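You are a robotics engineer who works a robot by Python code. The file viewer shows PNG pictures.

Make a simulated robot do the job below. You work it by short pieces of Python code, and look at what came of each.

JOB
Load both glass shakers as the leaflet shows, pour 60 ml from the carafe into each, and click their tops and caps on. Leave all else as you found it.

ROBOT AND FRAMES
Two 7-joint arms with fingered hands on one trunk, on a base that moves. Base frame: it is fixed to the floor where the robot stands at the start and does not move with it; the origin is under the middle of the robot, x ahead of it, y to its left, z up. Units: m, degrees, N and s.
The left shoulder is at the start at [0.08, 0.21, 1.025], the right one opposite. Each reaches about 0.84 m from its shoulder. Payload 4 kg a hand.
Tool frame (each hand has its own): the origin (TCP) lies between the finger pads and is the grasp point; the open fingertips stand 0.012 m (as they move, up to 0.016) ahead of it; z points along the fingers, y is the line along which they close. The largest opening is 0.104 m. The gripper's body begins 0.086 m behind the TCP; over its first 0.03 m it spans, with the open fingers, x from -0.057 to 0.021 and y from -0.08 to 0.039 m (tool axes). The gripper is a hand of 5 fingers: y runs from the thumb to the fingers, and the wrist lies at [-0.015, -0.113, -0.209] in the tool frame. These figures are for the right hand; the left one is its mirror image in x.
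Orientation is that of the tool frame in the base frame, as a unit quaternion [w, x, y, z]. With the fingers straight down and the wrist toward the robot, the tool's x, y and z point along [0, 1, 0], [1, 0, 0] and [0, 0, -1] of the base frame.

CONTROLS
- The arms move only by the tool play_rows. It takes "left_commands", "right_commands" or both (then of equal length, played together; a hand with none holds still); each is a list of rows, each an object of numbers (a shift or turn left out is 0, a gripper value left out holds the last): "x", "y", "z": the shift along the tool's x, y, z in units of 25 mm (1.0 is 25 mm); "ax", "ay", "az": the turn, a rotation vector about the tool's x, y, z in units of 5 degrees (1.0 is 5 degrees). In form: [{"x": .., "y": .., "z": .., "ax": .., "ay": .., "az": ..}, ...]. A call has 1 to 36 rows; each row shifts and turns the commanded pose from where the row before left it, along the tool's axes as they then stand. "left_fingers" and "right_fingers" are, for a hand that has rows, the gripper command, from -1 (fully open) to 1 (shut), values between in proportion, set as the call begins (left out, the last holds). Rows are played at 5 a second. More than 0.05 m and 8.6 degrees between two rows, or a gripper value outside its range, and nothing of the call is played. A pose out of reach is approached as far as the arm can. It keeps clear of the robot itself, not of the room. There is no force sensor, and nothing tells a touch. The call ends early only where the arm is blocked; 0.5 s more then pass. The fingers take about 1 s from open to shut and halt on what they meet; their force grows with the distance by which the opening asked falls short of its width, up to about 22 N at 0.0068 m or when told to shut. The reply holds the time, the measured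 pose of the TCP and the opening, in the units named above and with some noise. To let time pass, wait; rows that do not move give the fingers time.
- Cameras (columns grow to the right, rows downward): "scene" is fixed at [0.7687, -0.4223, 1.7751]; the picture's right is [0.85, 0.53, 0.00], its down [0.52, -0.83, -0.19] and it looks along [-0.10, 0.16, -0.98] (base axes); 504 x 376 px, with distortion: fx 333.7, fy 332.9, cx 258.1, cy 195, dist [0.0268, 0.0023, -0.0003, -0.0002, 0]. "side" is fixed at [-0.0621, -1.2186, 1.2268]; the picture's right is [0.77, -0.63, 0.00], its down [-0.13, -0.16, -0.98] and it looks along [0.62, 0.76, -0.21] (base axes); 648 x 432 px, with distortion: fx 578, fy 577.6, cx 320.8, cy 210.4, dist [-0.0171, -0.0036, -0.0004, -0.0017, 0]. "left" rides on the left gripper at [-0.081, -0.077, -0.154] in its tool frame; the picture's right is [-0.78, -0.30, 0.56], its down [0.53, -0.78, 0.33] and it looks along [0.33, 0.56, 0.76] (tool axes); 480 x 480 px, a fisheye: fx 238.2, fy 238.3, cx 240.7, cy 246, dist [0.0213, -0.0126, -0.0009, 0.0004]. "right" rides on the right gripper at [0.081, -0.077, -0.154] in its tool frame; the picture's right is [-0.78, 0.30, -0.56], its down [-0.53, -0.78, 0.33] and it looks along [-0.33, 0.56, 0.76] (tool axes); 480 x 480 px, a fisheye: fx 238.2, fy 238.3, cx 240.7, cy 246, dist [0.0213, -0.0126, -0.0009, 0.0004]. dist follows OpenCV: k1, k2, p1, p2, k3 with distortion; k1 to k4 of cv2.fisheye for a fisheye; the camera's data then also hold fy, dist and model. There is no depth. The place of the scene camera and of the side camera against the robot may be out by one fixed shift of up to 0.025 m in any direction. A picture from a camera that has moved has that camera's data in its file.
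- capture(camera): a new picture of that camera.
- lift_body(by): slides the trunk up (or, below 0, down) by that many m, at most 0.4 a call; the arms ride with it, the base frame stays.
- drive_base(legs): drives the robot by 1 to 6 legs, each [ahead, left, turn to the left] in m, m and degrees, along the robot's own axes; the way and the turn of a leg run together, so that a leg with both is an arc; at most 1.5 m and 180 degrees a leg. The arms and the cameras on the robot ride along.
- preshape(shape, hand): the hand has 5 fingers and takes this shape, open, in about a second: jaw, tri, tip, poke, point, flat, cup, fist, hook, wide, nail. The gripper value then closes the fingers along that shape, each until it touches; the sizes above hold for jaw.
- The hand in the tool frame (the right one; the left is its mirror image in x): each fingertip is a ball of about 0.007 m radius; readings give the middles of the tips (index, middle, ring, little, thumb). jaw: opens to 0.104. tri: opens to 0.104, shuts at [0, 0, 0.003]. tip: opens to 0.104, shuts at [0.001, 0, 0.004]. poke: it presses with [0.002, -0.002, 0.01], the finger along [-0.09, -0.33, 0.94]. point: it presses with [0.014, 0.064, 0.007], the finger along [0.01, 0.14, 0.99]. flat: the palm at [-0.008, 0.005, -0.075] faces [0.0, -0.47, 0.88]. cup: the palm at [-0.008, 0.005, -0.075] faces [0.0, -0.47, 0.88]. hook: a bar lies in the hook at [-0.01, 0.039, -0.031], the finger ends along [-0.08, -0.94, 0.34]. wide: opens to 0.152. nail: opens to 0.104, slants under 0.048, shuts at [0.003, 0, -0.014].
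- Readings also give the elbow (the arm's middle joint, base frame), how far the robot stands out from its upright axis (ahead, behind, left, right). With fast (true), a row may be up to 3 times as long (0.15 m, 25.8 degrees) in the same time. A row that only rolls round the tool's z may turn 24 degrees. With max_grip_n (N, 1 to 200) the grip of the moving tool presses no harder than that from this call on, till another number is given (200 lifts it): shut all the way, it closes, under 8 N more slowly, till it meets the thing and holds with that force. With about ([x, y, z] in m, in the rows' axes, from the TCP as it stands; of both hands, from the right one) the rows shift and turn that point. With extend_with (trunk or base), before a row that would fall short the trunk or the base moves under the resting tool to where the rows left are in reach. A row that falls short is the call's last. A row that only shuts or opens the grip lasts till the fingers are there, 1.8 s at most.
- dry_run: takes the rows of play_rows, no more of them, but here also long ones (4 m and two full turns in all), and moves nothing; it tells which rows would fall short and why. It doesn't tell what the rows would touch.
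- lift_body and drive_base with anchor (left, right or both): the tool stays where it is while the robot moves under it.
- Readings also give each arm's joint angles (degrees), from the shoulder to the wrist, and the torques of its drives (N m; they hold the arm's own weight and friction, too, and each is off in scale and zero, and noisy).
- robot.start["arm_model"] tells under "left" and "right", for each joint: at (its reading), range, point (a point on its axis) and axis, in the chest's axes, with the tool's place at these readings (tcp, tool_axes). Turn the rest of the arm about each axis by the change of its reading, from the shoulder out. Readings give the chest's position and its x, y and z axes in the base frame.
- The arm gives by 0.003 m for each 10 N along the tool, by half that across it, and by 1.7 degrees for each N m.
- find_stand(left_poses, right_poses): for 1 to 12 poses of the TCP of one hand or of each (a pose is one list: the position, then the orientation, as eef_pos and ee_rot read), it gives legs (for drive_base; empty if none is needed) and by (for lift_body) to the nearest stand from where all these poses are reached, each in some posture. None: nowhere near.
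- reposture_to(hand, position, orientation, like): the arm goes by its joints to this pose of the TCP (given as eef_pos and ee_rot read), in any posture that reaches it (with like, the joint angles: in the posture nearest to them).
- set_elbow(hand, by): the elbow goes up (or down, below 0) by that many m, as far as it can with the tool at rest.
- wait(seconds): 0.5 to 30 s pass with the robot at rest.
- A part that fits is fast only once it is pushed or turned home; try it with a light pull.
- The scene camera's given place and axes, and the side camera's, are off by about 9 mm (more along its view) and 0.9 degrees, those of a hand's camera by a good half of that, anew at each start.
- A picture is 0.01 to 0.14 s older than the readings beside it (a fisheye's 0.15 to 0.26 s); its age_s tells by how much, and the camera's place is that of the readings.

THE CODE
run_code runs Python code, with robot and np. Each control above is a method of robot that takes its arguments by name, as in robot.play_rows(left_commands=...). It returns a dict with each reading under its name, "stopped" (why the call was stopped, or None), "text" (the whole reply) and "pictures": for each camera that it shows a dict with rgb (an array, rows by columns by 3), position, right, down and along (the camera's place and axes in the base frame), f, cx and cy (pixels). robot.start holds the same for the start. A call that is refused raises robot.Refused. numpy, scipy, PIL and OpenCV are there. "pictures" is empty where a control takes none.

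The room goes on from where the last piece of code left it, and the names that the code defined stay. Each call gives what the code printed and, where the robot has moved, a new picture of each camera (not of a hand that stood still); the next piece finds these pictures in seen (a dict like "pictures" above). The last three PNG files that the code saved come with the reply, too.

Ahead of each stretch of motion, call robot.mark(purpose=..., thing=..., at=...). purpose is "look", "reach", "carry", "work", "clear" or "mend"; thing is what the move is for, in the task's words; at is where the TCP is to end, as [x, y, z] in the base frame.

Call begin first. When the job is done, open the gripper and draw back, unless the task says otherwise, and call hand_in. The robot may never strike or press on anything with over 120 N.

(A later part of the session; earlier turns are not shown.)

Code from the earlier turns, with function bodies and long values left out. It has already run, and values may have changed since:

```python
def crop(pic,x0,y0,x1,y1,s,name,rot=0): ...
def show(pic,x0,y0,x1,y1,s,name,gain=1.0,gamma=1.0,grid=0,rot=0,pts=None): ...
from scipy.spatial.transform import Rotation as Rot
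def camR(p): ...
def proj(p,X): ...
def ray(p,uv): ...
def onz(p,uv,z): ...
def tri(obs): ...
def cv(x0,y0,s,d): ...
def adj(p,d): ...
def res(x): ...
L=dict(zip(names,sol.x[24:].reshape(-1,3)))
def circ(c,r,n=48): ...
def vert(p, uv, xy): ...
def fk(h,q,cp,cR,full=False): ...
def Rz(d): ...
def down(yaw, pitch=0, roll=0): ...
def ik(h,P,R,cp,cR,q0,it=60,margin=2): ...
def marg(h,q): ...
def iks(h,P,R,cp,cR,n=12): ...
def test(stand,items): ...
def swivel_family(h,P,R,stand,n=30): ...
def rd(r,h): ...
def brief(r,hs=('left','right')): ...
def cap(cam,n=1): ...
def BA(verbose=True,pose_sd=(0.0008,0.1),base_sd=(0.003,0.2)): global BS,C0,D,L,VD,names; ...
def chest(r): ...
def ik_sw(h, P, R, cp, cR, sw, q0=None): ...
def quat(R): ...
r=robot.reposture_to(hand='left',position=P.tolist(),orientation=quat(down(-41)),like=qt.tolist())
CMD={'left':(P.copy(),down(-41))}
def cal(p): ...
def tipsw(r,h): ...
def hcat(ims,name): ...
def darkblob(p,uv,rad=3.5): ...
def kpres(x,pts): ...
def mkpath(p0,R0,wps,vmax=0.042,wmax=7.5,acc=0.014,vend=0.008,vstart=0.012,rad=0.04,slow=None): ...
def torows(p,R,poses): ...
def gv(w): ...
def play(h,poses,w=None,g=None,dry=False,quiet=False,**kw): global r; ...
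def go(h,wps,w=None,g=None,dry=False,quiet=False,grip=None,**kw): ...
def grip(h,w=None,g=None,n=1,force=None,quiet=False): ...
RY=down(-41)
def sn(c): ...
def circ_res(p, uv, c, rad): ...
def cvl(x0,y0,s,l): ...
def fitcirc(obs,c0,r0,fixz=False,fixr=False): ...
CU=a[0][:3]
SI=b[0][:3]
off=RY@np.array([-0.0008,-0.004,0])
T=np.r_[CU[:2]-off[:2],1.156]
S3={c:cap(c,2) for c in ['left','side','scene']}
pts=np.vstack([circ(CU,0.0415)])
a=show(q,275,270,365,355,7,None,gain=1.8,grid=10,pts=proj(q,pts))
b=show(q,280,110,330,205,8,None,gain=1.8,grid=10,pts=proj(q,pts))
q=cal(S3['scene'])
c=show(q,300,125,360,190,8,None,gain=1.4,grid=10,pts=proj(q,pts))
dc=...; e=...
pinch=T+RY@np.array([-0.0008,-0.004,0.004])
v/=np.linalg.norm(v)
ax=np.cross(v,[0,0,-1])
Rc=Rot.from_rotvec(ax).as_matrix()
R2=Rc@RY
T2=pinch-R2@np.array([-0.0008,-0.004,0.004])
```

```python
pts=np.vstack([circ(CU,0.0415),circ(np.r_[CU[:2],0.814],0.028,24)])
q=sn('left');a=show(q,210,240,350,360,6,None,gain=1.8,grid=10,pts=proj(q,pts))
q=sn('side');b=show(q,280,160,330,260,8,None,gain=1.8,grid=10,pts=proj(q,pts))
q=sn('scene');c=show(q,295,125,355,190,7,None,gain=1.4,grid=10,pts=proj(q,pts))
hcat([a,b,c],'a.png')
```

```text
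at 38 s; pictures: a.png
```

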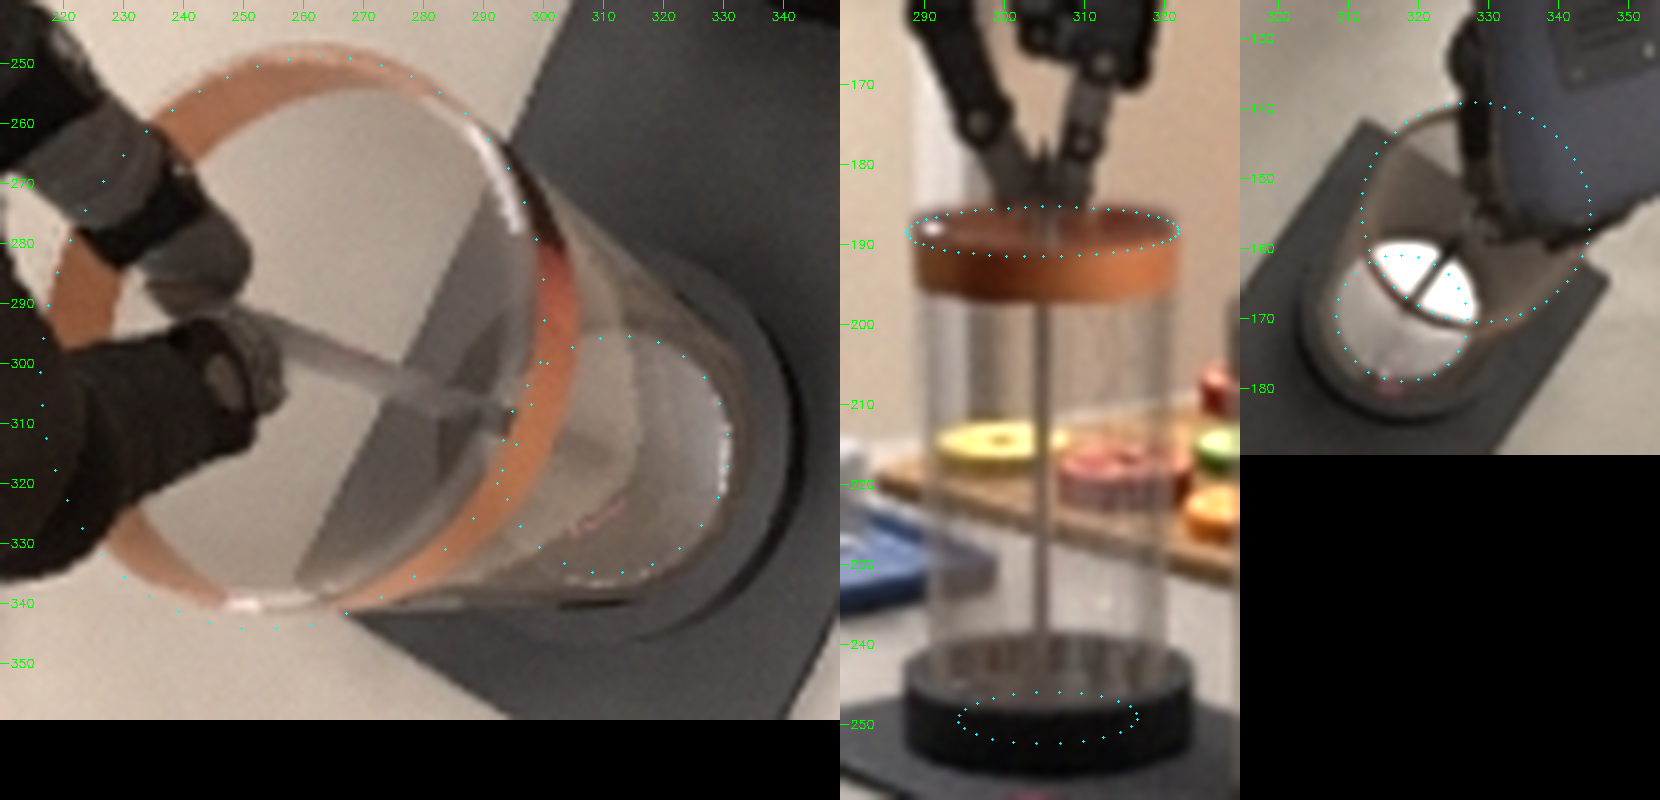

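```python
robot.mark(purpose='clear',thing='skewer',at=[0.806,-0.103,1.03])
grip('left',w=0.028,quiet=True)
G=np.array([1.1131,-0.1503,0.9705])-RY@np.array([0.0005,-0.004,0])
robot.mark(purpose='reach',thing='skewer',at=G.tolist())
p0=CMD['left'][0]
wps=[(p0+[0,0,0.055],RY),(G+[-0.005,0.004,0.06],RY),(G,RY)]
if go('left',wps,dry=True,vend=0.004,rad=0.03): go('left',wps,vend=0.004,rad=0.03)
S4={c:cap(c,2) for c in ['left','side','scene']}
tw=tipsw(r,'left');rod=np.array([[1.1131,-0.1503,z] for z in np.arange(0.80,0.979,0.01)+0.011])
q=cal(S4['left']);a=show(q,195,225,335,355,6,None,gain=2.0,grid=10,pts=proj(q,np.vstack([rod,tw])))
q=cal(S4['side']);b=show(q,290,165,325,205,12,None,gain=1.6,grid=5)
q=cal(S4['scene']);c=show(q,305,135,350,185,10,None,gain=1.4,grid=5)
hcat([a,b,c],'a.png')
```

```text
13 rows: every row is in reach
t 42.6 13 rows; stopped None pos [ 1.1166 -0.1537  0.972 ] err mm [ 0.8 -0.4  1.5] deg [-0.2  0.1 -0.1] w 0.0297 elbow [0.8369, 0.1565, 1.1826] q [16.2, 71.7, -74.9, 48.2, 63.9, -51.5, 4.3] chest [0.427, -0.0559, 1.2809]
at 43 s; pictures: scene, left, side, a.png
```

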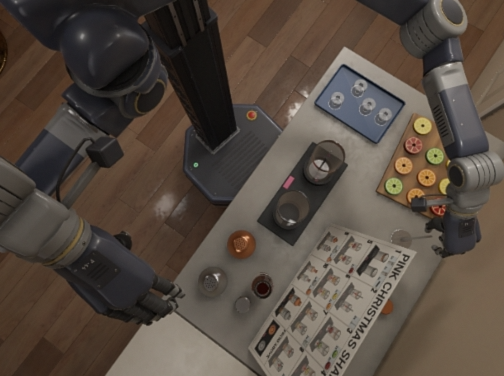

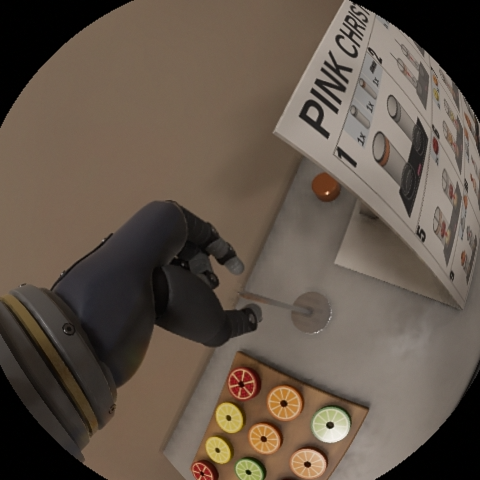

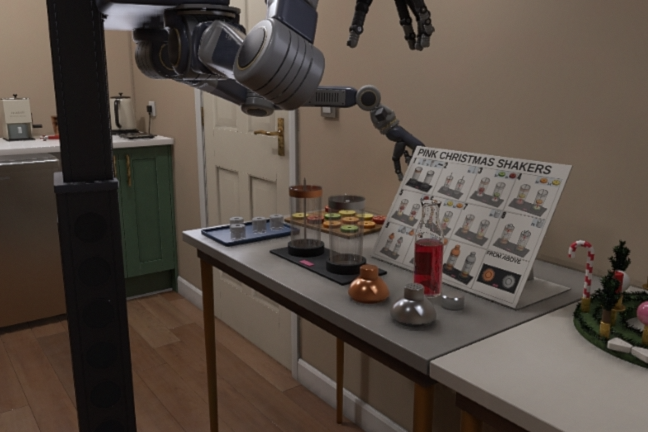

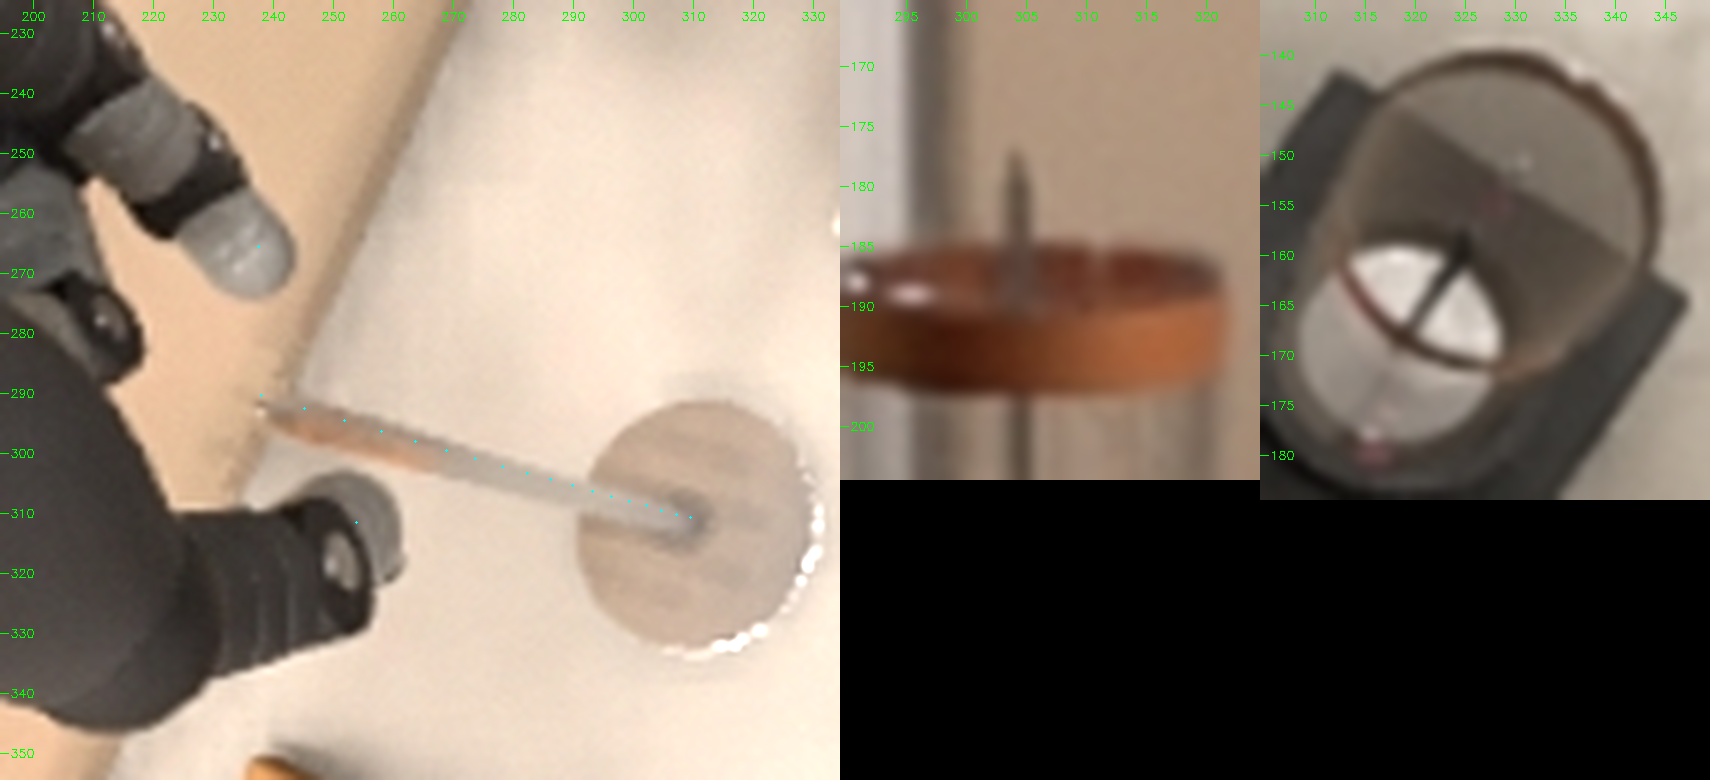

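```python
grip('left',g=1,force=7);print(r['left_fingertips'])
p=cap('left');q=cal(p);show(q,195,225,335,355,5,'a.png',gain=2.0,grid=10)
T=np.r_[SI[:2]-off[:2],1.158]
wps=[(np.r_[G[:2],1.0],RY),(np.r_[G[:2]+[-0.07,0.003],1.10],RY),(np.array([0.90,-0.165,1.168]),RY),(T,RY)]
poses=mkpath(*CMD['left'],wps,vmax=0.03,acc=0.008,vstart=0.006,vend=0.005)
for p_,_ in poses: print(p_, 'disc z',round(p_[2]-0.17,3),'d cu',round(np.hypot(*(p_[:2]+off[:2]-CU[:2])),3),'d si',round(np.hypot(*(p_[:2]+off[:2]-SI[:2])),3))
play('left',poses,dry=True)
```

```text
t 44.5 1 rows; stopped None pos [ 1.1166 -0.1536  0.9717] err mm [ 0.8 -0.3  1.2] deg [-0.2  0.1 -0.1] w 0.0031 elbow [0.8369, 0.1565, 1.1826] q [16.2, 71.7, -74.9, 48.2, 63.8, -51.5, 4.4] chest [0.4271, -0.0559, 1.2809]
[[-0.0017, 0.0067, 0.0048], [0.0094, -0.0043, -0.0506], [0.0246, -0.0069, -0.0591], [0.0361, -0.0086, -0.0648], [-0.0007, -0.009, 0.0031]]
[ 1.1158 -0.1533  0.9802] disc z 0.81 d cu 0.313 d si 0.336
[ 1.1143 -0.1532  0.997 ] disc z 0.827 d cu 0.311 d si 0.335
[ 1.103  -0.1528  1.0183] disc z 0.848 d cu 0.3 d si 0.324
[ 1.0862 -0.152   1.0423] disc z 0.872 d cu 0.283 d si 0.309
[ 1.0694 -0.1513  1.0663] disc z 0.896 d cu 0.266 d si 0.294
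[ 1.051  -0.1512  1.0883] disc z 0.918 d cu 0.248 d si 0.277
[ 1.029  -0.1523  1.1061] disc z 0.936 d cu 0.227 d si 0.256
[ 1.0036 -0.1546  1.1197] disc z 0.95 d cu 0.203 d si 0.233
[ 0.9772 -0.1572  1.132 ] disc z 0.962 d cu 0.178 d si 0.208
[ 0.9508 -0.1599  1.1443] disc z 0.974 d cu 0.154 d si 0.185
[ 0.9245 -0.1632  1.1561] disc z 0.986 d cu 0.132 d si 0.162
[ 0.9    -0.172   1.1635] disc z 0.993 d cu 0.116 d si 0.137
[ 0.8775 -0.1872  1.1656] disc z 0.996 d cu 0.11 d si 0.11
[ 0.8566 -0.2072  1.1637] disc z 0.994 d cu 0.115 d si 0.081
[ 0.8384 -0.2249  1.1619] disc z 0.992 d cu 0.126 d si 0.056
[ 0.8234 -0.2394  1.1605] disc z 0.99 d cu 0.137 d si 0.035
[ 0.8118 -0.2508  1.1593] disc z 0.989 d cu 0.148 d si 0.019
[ 0.8034 -0.2589  1.1585] disc z 0.989 d cu 0.156 d si 0.007
[ 0.7982 -0.2639  1.158 ] disc z 0.988 d cu 0.161 d si 0.0
19 rows: every row is in reach
at 45 s; pictures: scene, left, side, a.png
```

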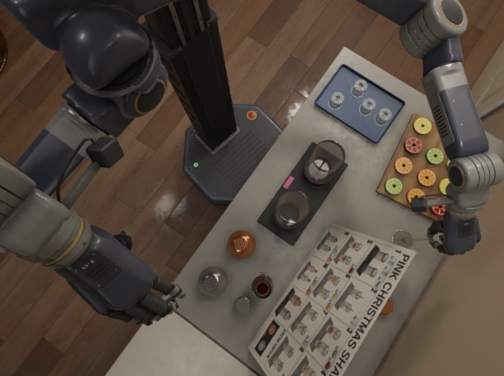

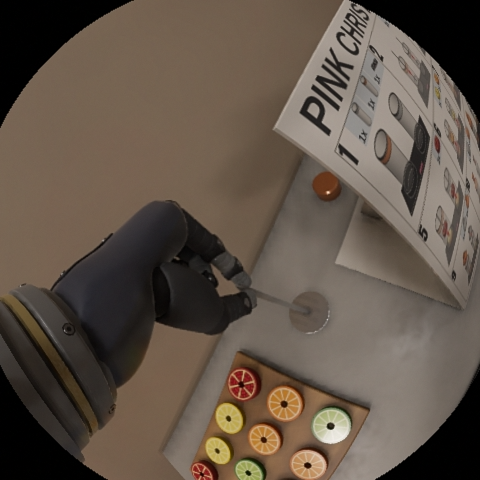

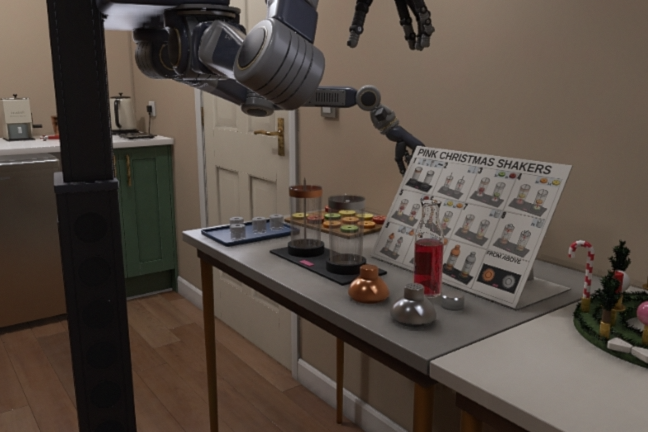

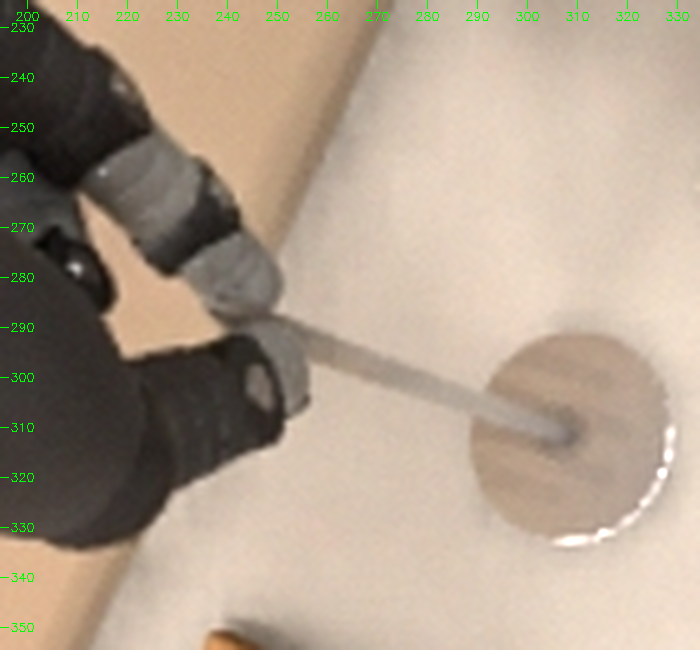

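```python
robot.mark(purpose='carry',thing='skewer',at=[0.796,-0.263,0.985])
play('left',poses)
S5={c:cap(c,2) for c in ['left','side','scene']}
pts=np.vstack([circ(SI,0.0415)])
q=cal(S5['left']);a=show(q,275,270,365,355,7,None,gain=1.8,grid=10,pts=proj(q,pts))
q=cal(S5['side']);b=show(q,320,110,375,215,8,None,gain=1.8,grid=10,pts=proj(q,pts))
q=cal(S5['scene']);c=show(q,265,175,325,240,8,None,gain=1.4,grid=10,pts=proj(q,pts))
hcat([a,b,c],'a.png')
```

```text
t 48.7 19 rows; stopped None pos [ 0.7992 -0.2641  1.1585] err mm [ 1.  -0.2  0.5] deg [0.  0.  0.2] w 0.0024 elbow [0.8525, 0.0822, 1.2895] q [2.0, 93.6, -73.5, 99.0, 61.2, -92.0, 66.3] chest [0.4268, -0.0558, 1.2767]
at 49 s; pictures: scene, left, side, a.png
```

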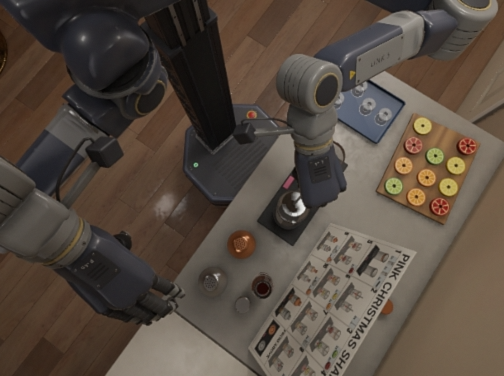

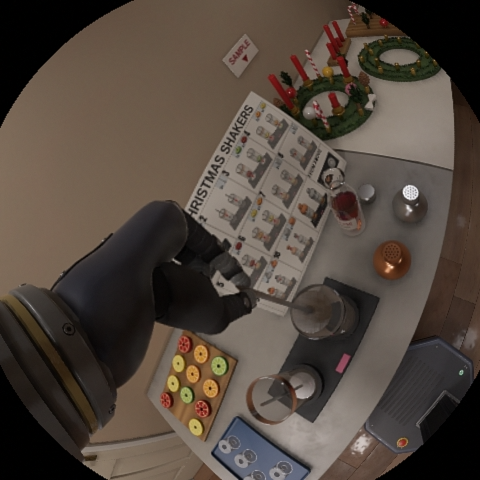

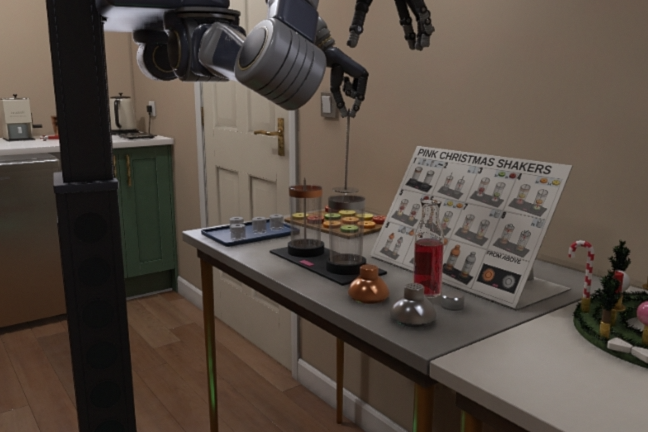

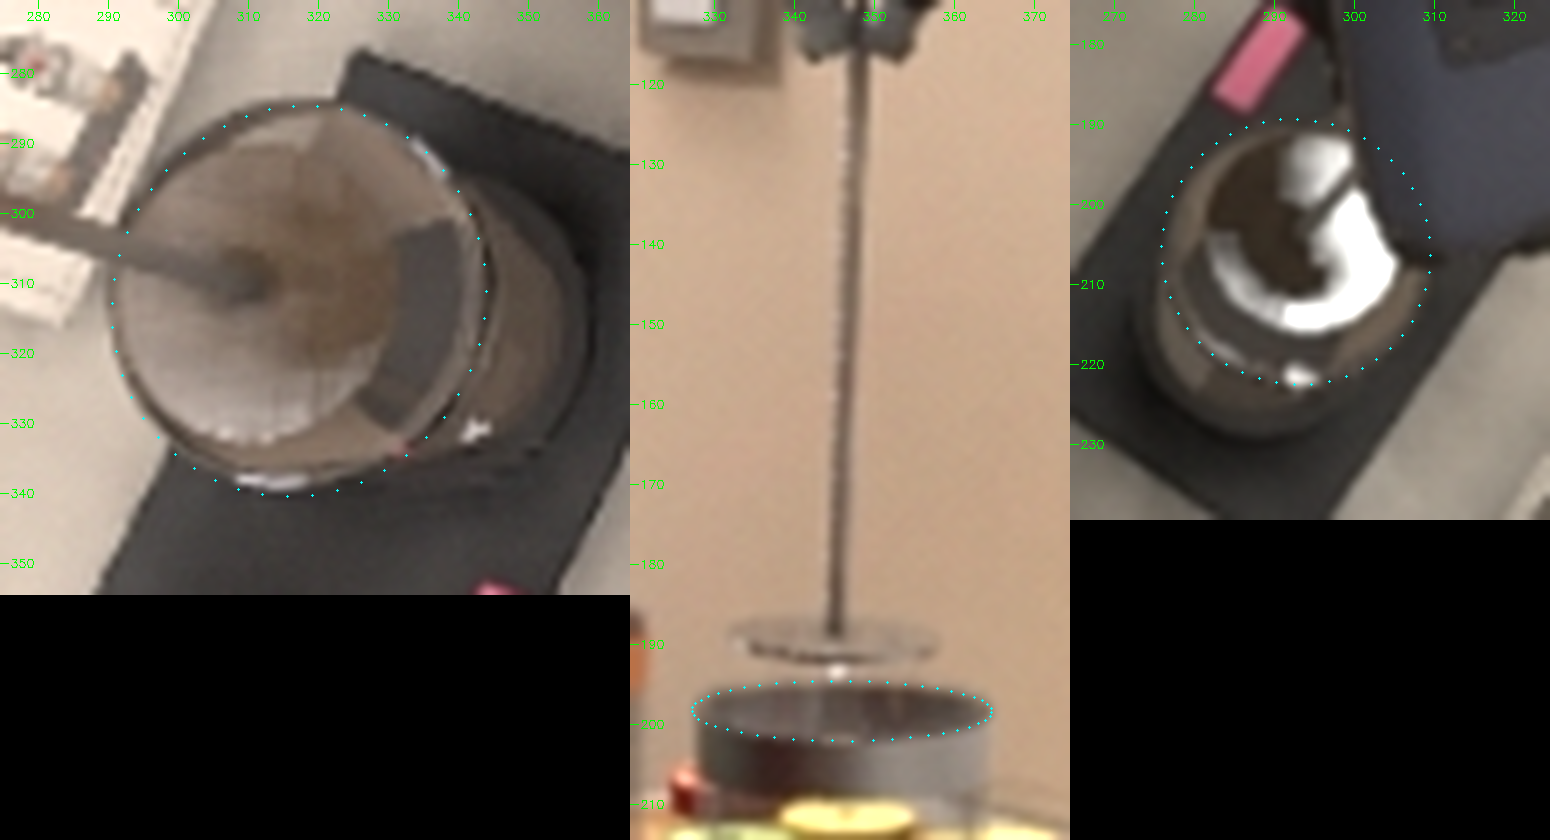

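```python
dc,e=tri([(cal(S5['left']),(311.3-0.2,310.6+0.9)),(cal(S5['side']),(345.0,189.6)),(cal(S5['scene']),(293.3,203.4))]);print(dc,e,dc-SI)
po=np.array([-0.0008,-0.001,0.004]);pinch=T+RY@po
v=dc-pinch;v/=np.linalg.norm(v);ax=np.cross(v,[0,0,-1]);Rc=Rot.from_rotvec(ax).as_matrix();print(np.degrees(ax),pinch)
R2=Rc@RY;T2=np.r_[SI[:2],pinch[2]]-R2@po
assert np.linalg.norm((dc-SI)[:2])<0.007
go('left',[(T2-[0,0,0.008],R2),(np.r_[T2[:2],0.9845],R2)],vmax=0.025,acc=0.008,vstart=0.005,vend=0.003,rad=0.004)
S6={c:cap(c,1) for c in ['left','side']}
pts=np.vstack([circ(SI,0.0415),circ(np.r_[SI[:2],0.814],0.028,24)])
q=cal(S6['left']);a=show(q,210,240,350,360,6,None,gain=1.8,grid=10,pts=proj(q,pts))
q=cal(S6['side']);b=show(q,320,170,375,280,7,None,gain=1.8,grid=10,pts=proj(q,pts))
hcat([a,b],'a.png')
```

```text
[ 0.7939 -0.2602  0.9901] [array([1.1, 1. ]), array([ 0.2, -0.3]), array([0.4, 0.5])] [-0.0008  0.0017  0.0201]
[-1.288  -1.0559 -0.    ] [ 0.797  -0.2638  1.154 ]
t 51.2 10 rows; stopped None pos [ 0.7961 -0.2616  0.9857] err mm [0.2 0.2 1.2] deg [0.  0.2 0. ] w 0.0024 elbow [0.8415, 0.1019, 1.1973] q [5.4, 73.8, -95.6, 101.3, 35.9, -76.1, 76.2] chest [0.4264, -0.0567, 1.28]
at 51 s; pictures: scene, left, side, a.png
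```

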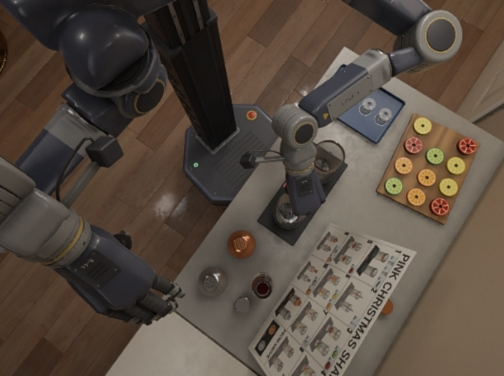

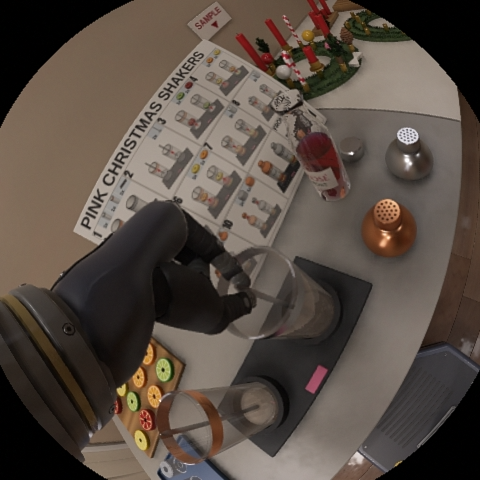

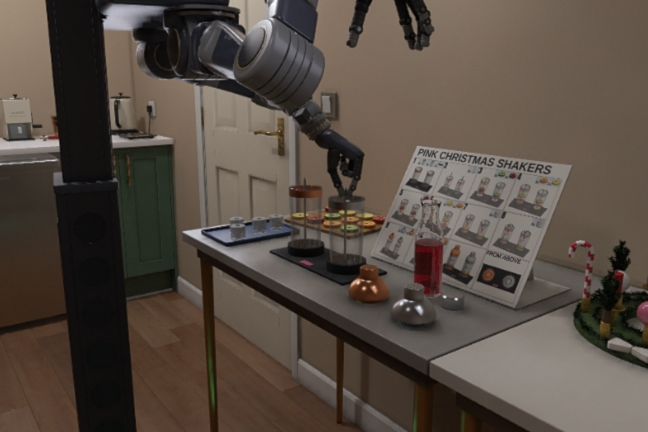

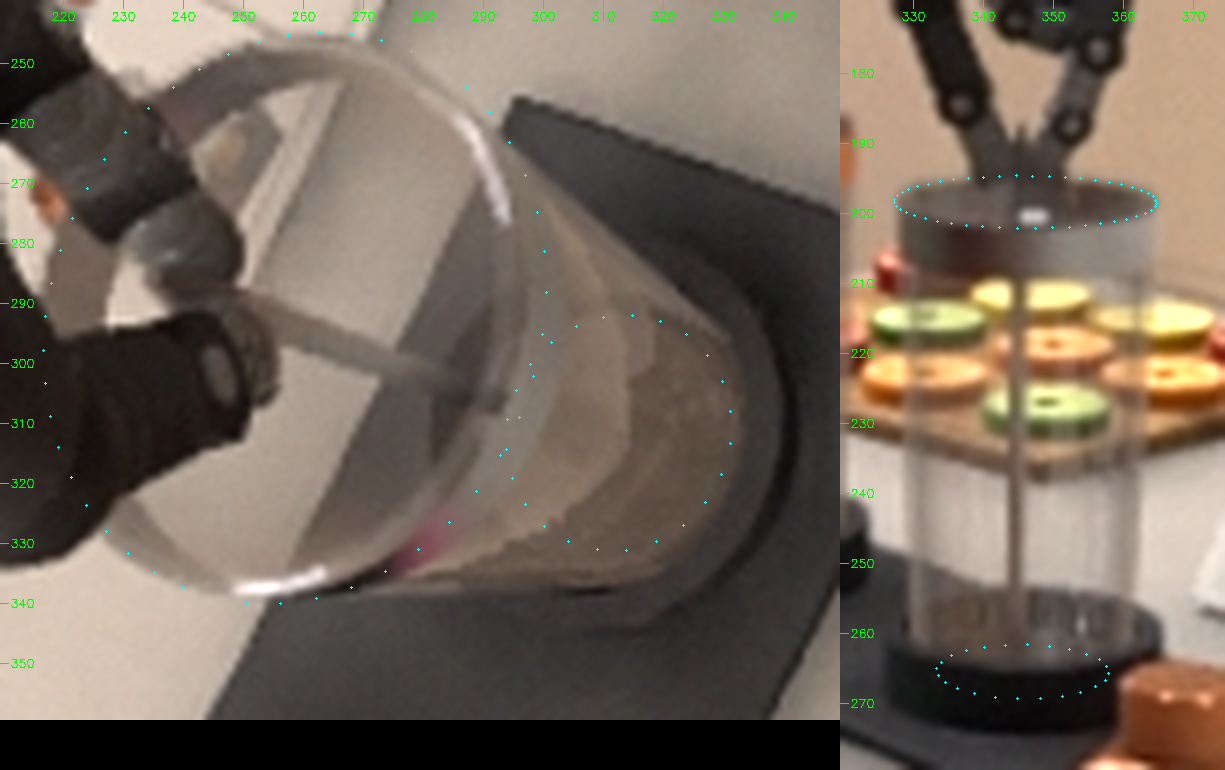

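```python
robot.mark(purpose='clear',thing='skewer',at=[0.86,-0.17,1.05])
grip('left',w=0.028,quiet=True)
p0=CMD['left'][0]
go('left',[(p0+[0,0,0.055],RY),(np.array([0.865,-0.17,1.05]),RY)],rad=0.025,vend=0.015)
robot.mark(purpose='reach',thing='red slice',at=[1.007,0.114,0.824])
r=robot.preshape(shape='tri',hand='left');brief(r,['left'])
S7={c:cap(c,3) for c in ['left','side','scene']}
q=cal(S7['left']);a=show(q,290,170,440,440,4,None,gain=1.8,grid=10)
q=cal(S7['side']);b=show(q,285,110,375,210,9,None,gain=1.8,grid=5)
hcat([a,b],'a.png')
```

```text
t 54.7 6 rows; stopped None pos [ 0.8647 -0.1696  1.0503] err mm [-0.3  0.4  0.3] deg [0.1 0.  0. ] w 0.0279 elbow [0.84, 0.2135, 1.2274] q [27.0, 80.0, -87.4, 109.2, 50.5, -74.6, 57.8] chest [0.4268, -0.0565, 1.2803]
t 55.6 stopped None base [0.4276, -0.0524, -14.3] chest [0.4268, -0.0565, 1.2803]
left [0.8646, -0.1698, 1.0503] [-0.001, 0.91, 0.415, 0.0] w 0.0929 tri 
  q [26.9, 80.0, -87.4, 109.1, 50.4, -74.6, 57.9] elbow [0.8381, 0.2126, 1.227] 
  tq [-0.35, 10.66, 4.9, 0.57, -0.64, 0.53, -0.02] 
  tips [[-0.0083, 0.0585, 0.0027], [0.009, 0.0519, 0.0037], [0.0252, -0.007, -0.0546], [0.0361, -0.0083, -0.0621], [-0.0002, -0.0591, 0.0022]]
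at 60 s; pictures: scene, left, side, a.png
```

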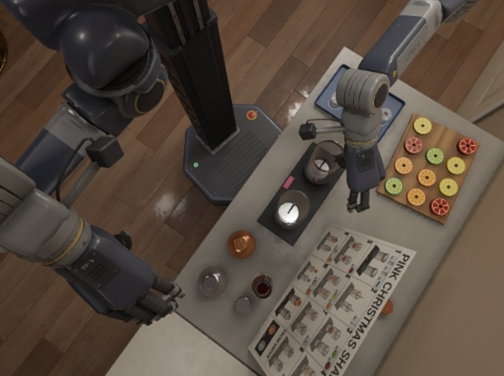

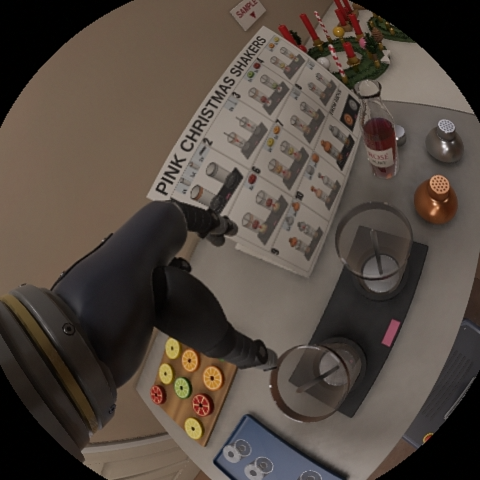

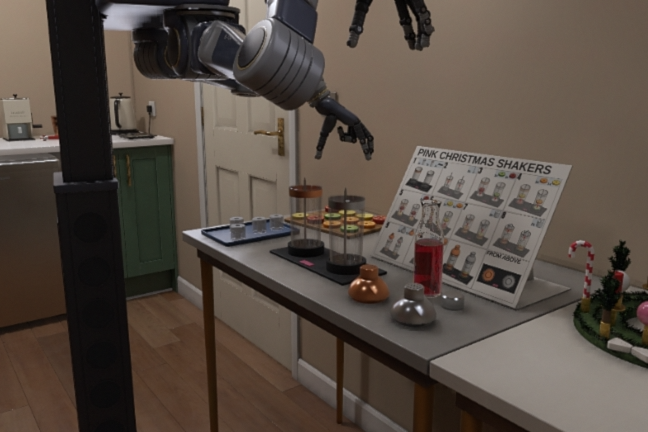

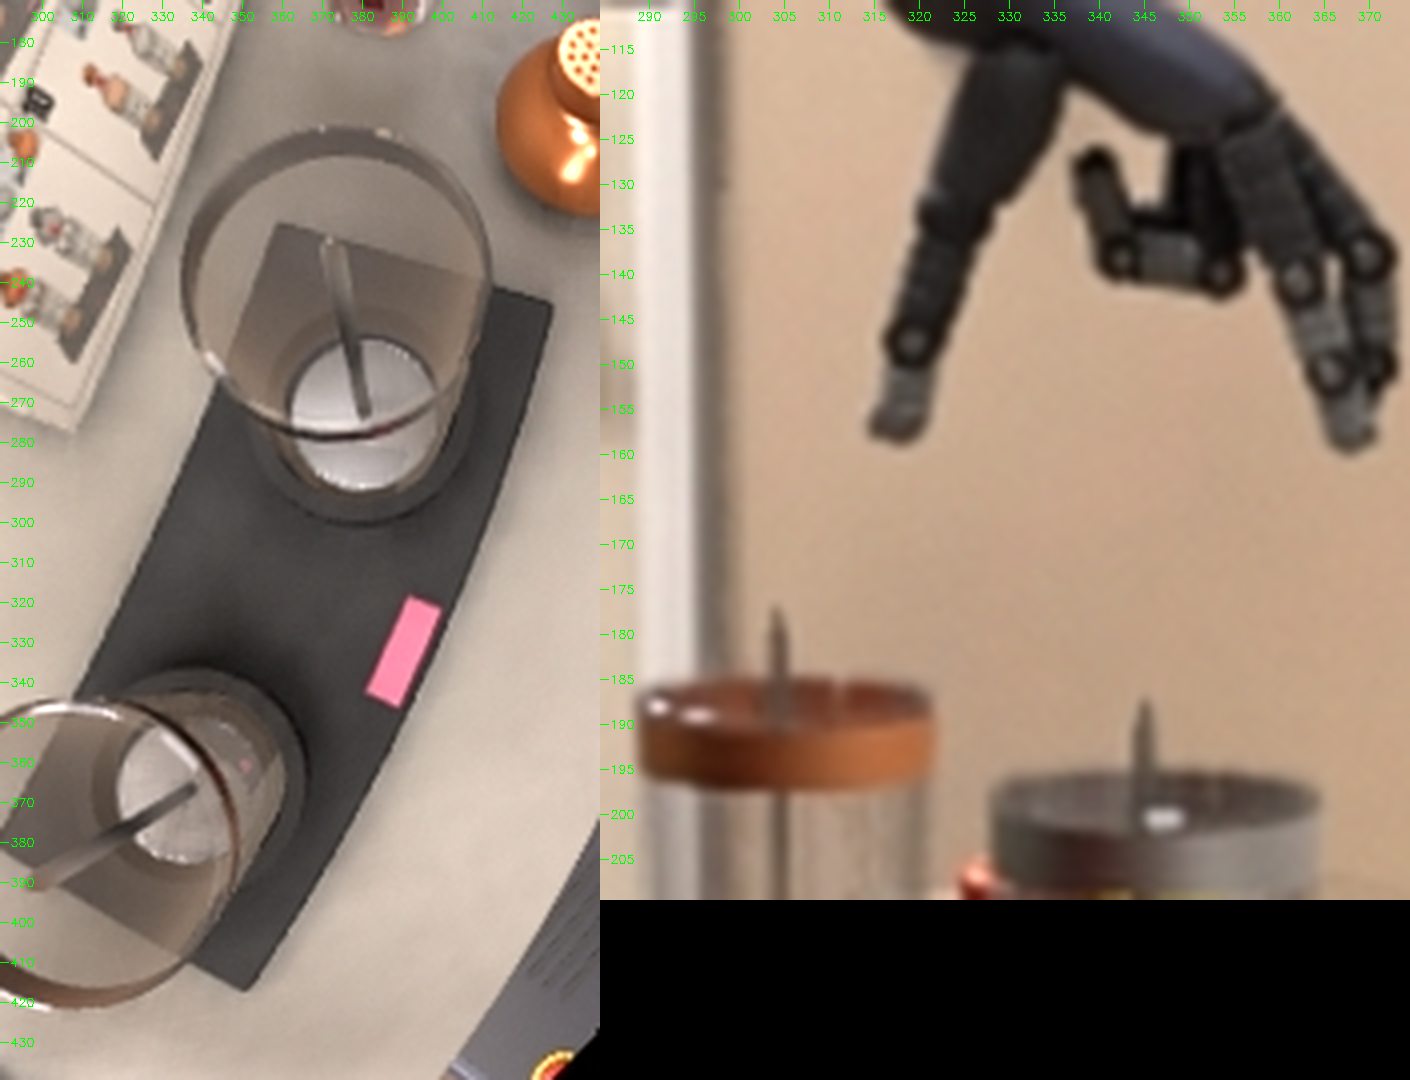

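```python
q=cal(S7['left']);a=show(q,280,370,325,405,14,None,gain=2.0,grid=5,pts=proj(q,circ(CU,0.0415,96)));b=show(q,352,212,392,250,14,None,gain=2.0,grid=5)
hcat([a,b],'a.png')
q=cal(S4['left']);
pts=np.vstack([circ(L[k],rr,24) for k in ('G1','O3','R3','O1','O2') for rr in (0.0045,0.0255)])
show(q,220,345,375,480,9,'b.png',gain=1.5,grid=10,pts=proj(q,pts))
q=cal(S7['left']);show(q,260,190,420,430,5,'c.png',gain=1.8,grid=10,pts=proj(q,np.vstack([circ(CU,0.0415),circ(SI,0.0415),[L[k] for k in ('pink','Mfr','Mnr','Mnl','Lbl')]])))
```

```text
at 60 s; pictures: a.png, b.png, c.png
```

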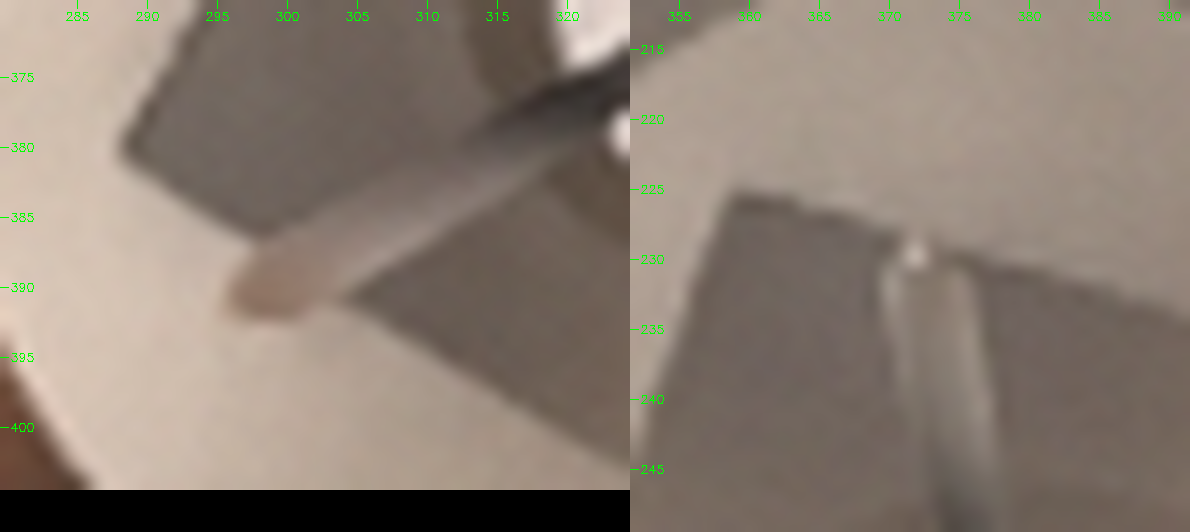

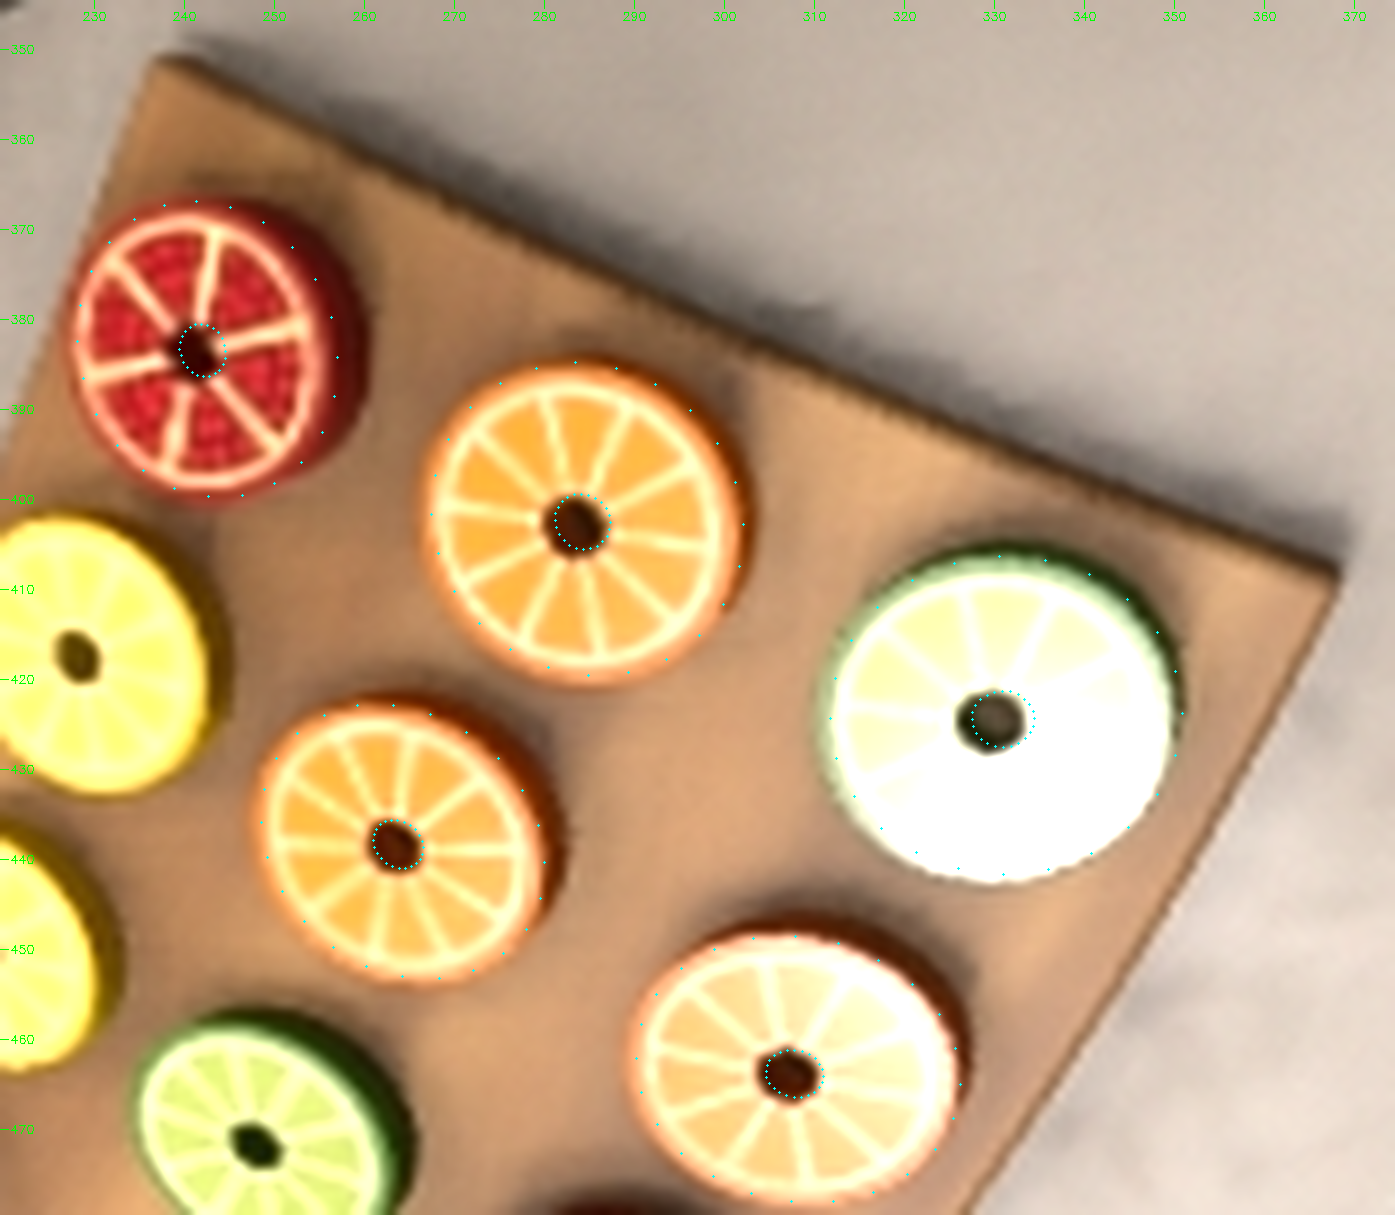

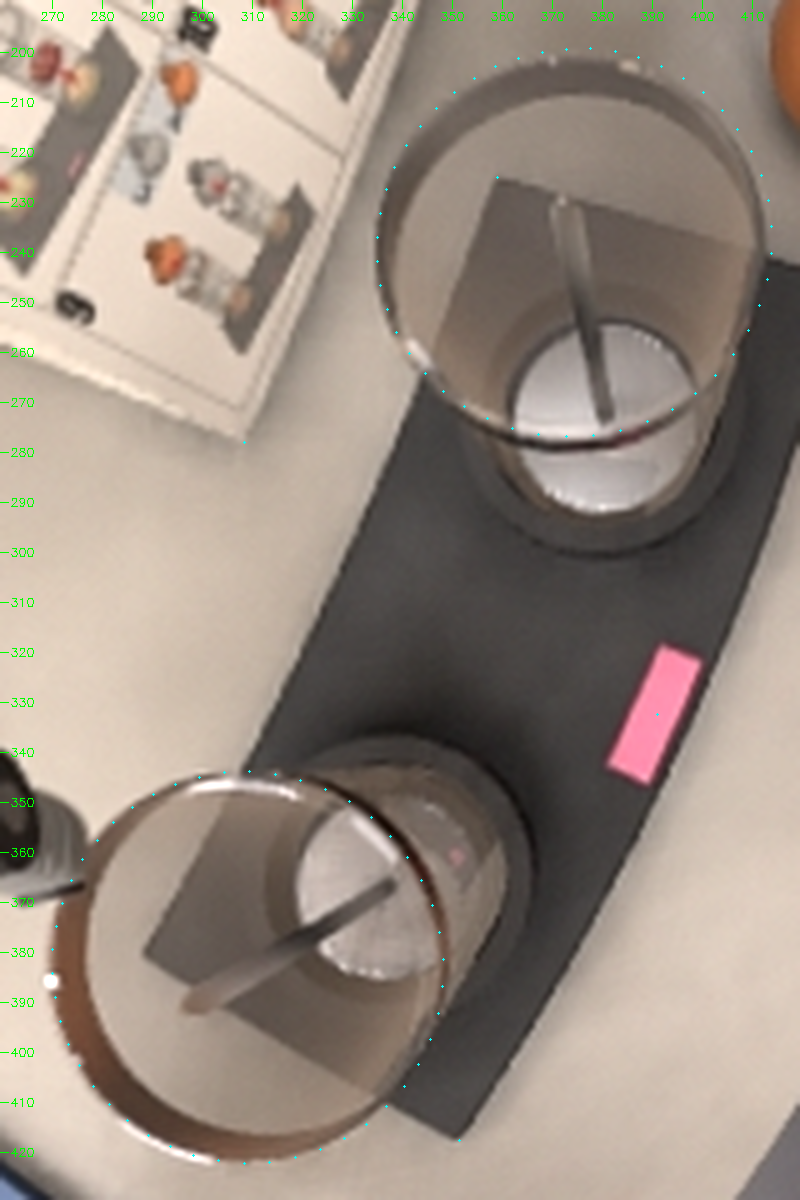

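```python
TIP={'cu':tri([(cal(S7['left']),(295.7,391.8)),(cal(S7['side']),(304.2,177.0))]),'si':tri([(cal(S7['left']),(371.7,228.6)),(cal(S7['side']),(345.2,187.2))])};print(TIP)
TIP={k:v[0] for k,v in TIP.items()}
ZT=0.802
ENV={'cu':(CU[:2],0.042,0.97),'si':(SI[:2],0.042,0.97),'curod':(TIP['cu'][:2],0.003,0.996),'sirod':(TIP['si'][:2],0.003,0.996),'carafe':(L['Car'][:2],0.029,0.992),'Ct':(L['Ct'][:2],0.042,0.863),'St':(L['St'][:2],0.042,0.863),'Scap':(L['Scap'][:2],0.022,0.825)}
def dcyl(X,c,rad,top):
    a=np.linalg.norm(X[:,:2]-c,axis=1)-rad;b=X[:,2]-top
    return np.where((a>0)&(b>0),np.hypot(a,b),np.maximum(a,b))
def dquad(X,o,a,b):
    u=np.clip((X-o)@a/(a@a),0,1);v=np.clip((X-o)@b/(b@b),0,1);return np.linalg.norm(X-o-u[:,None]*a-v[:,None]*b,axis=1)
def envd(X,skip=()):
    d={k:dcyl(X,*v) for k,v in ENV.items() if k not in skip}
    d['leaflet']=dquad(X,L['Lbl'],L['Lbr']-L['Lbl'],L['Ltl']-L['Lbl'])-0.003
    d['wall']=(1.243+0.053*(X[:,1]+0.1)-X[:,0])
    if 'table' not in skip:
        d['table']=np.where(X[:,0]>0.60,X[:,2]-ZT,1)
    return d
def handspheres(h,w=0.06,held=None,shape='tri'):
    y=w/2+0.007;S=[]
    for x in (0.0085,-0.0085)+((-0.027,-0.043) if shape=='jaw' else ()):
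        S+=[(x,y,0.003,0.008),(x,y+0.008,-0.015,0.009),(x,y+0.012,-0.04,0.011),(x,0.04,-0.065,0.012)]
    S+=[(0,-y,0.003,0.008),(0,-y-0.006,-0.018,0.011),(0,-y-0.008,-0.045,0.013),(0,-0.035,-0.08,0.022)]
    S+=[(-0.028,0.02,-0.033,0.012),(-0.045,0.02,-0.04,0.012),(-0.035,0,-0.035,0.012)]
    for x in (0.002,-0.035): S+=[(x,0.015,-0.085,0.022),(x,-0.015,-0.105,0.024),(x,-0.04,-0.12,0.026)]
    S+=[(-0.015,-0.065,-0.146,0.042),(-0.015,-0.085,-0.172,0.04),(-0.015,-0.113,-0.209,0.056),(0.081,-0.079,-0.158,0.025),(0.045,-0.085,-0.165,0.015)]
    S=np.array(S,float)
    if held is not None: S=np.vstack([S,held])
    if h=='left': S[:,0]*=-1
    return S
def clear(h,poses,w=0.06,held=None,skip=(),shape='tri',verbose=True):
    S=handspheres(h,w,held,shape);best={}
    prev=CMD[h];dense=[]
    for p in poses:
        dense+=[((prev[0]+p[0])/2,p[1]),p];prev=p
    for i,(p,R) in enumerate(dense):
        X=p+S[:,:3]@R.T
        for k,d in envd(X,skip).items():
            d=d-S[:,3];j=d.argmin()
            if k not in best or d[j]<best[k][0]: best[k]=(round(float(d[j]),3),i//2,int(j))
    o=sorted(best.items(),key=lambda t:t[1][0])
    if verbose: print('clearance',o[:4])
    return o[0][1][0]
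ZB=0.814
G=np.r_[L['R1'][:2],ZB+0.0125]
poses=mkpath(*CMD['left'],[(np.array([0.93,-0.04,1.02]),RY),(G+[0,0,0.06],RY),(G,RY)],vend=0.004,rad=0.04)
if clear('left',poses,0.07,skip=['table'])>0.015 and play('left',poses,dry=True):
    play('left',poses,w=0.07);print(r['left_fingertips'])
S8={c:cap(c,2) for c in ['left','side']}
tw=tipsw(r,'left');pts=np.vstack([tw,circ(L['R1'],0.026)])
q=cal(S8['left']);a=show(q,190,215,320,365,6,None,gain=1.8,grid=10,pts=proj(q,pts))
q=cal(S8['side']);b=show(q,285,185,345,240,14,None,gain=1.8,grid=5,pts=proj(q,tw))
hcat([a,b],'a.png')
```

```text
{'cu': (array([ 0.8038, -0.0988,  0.9962]), [array([-0. , -0.1]), array([-0., -0.])]), 'si': (array([ 0.7941, -0.2596,  0.9946]), [array([-0.1, -0.1]), array([-0.1,  0. ])])}
clearance [('curod', (0.054, 1, 8)), ('cu', (0.059, 2, 8)), ('si', (0.101, 0, 0)), ('sirod', (0.119, 0, 0))]
13 rows: every row is in reach
t 66.2 13 rows; stopped None pos [1.0069 0.1147 0.8277] err mm [-0.4  0.4  1.2] deg [0. 0. 0.] w 0.0704 elbow [0.6934, 0.3578, 1.1399] q [69.1, 61.6, -107.0, 75.2, 77.4, -32.3, -19.5] chest [0.4271, -0.0545, 1.2785]
[[-0.0079, 0.0419, 0.0035], [0.0088, 0.0419, 0.0044], [0.0247, -0.0069, -0.0557], [0.037, -0.0077, -0.0611], [0.0001, -0.0427, 0.0031]]
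at 66 s; pictures: scene, left, side, a.png
```

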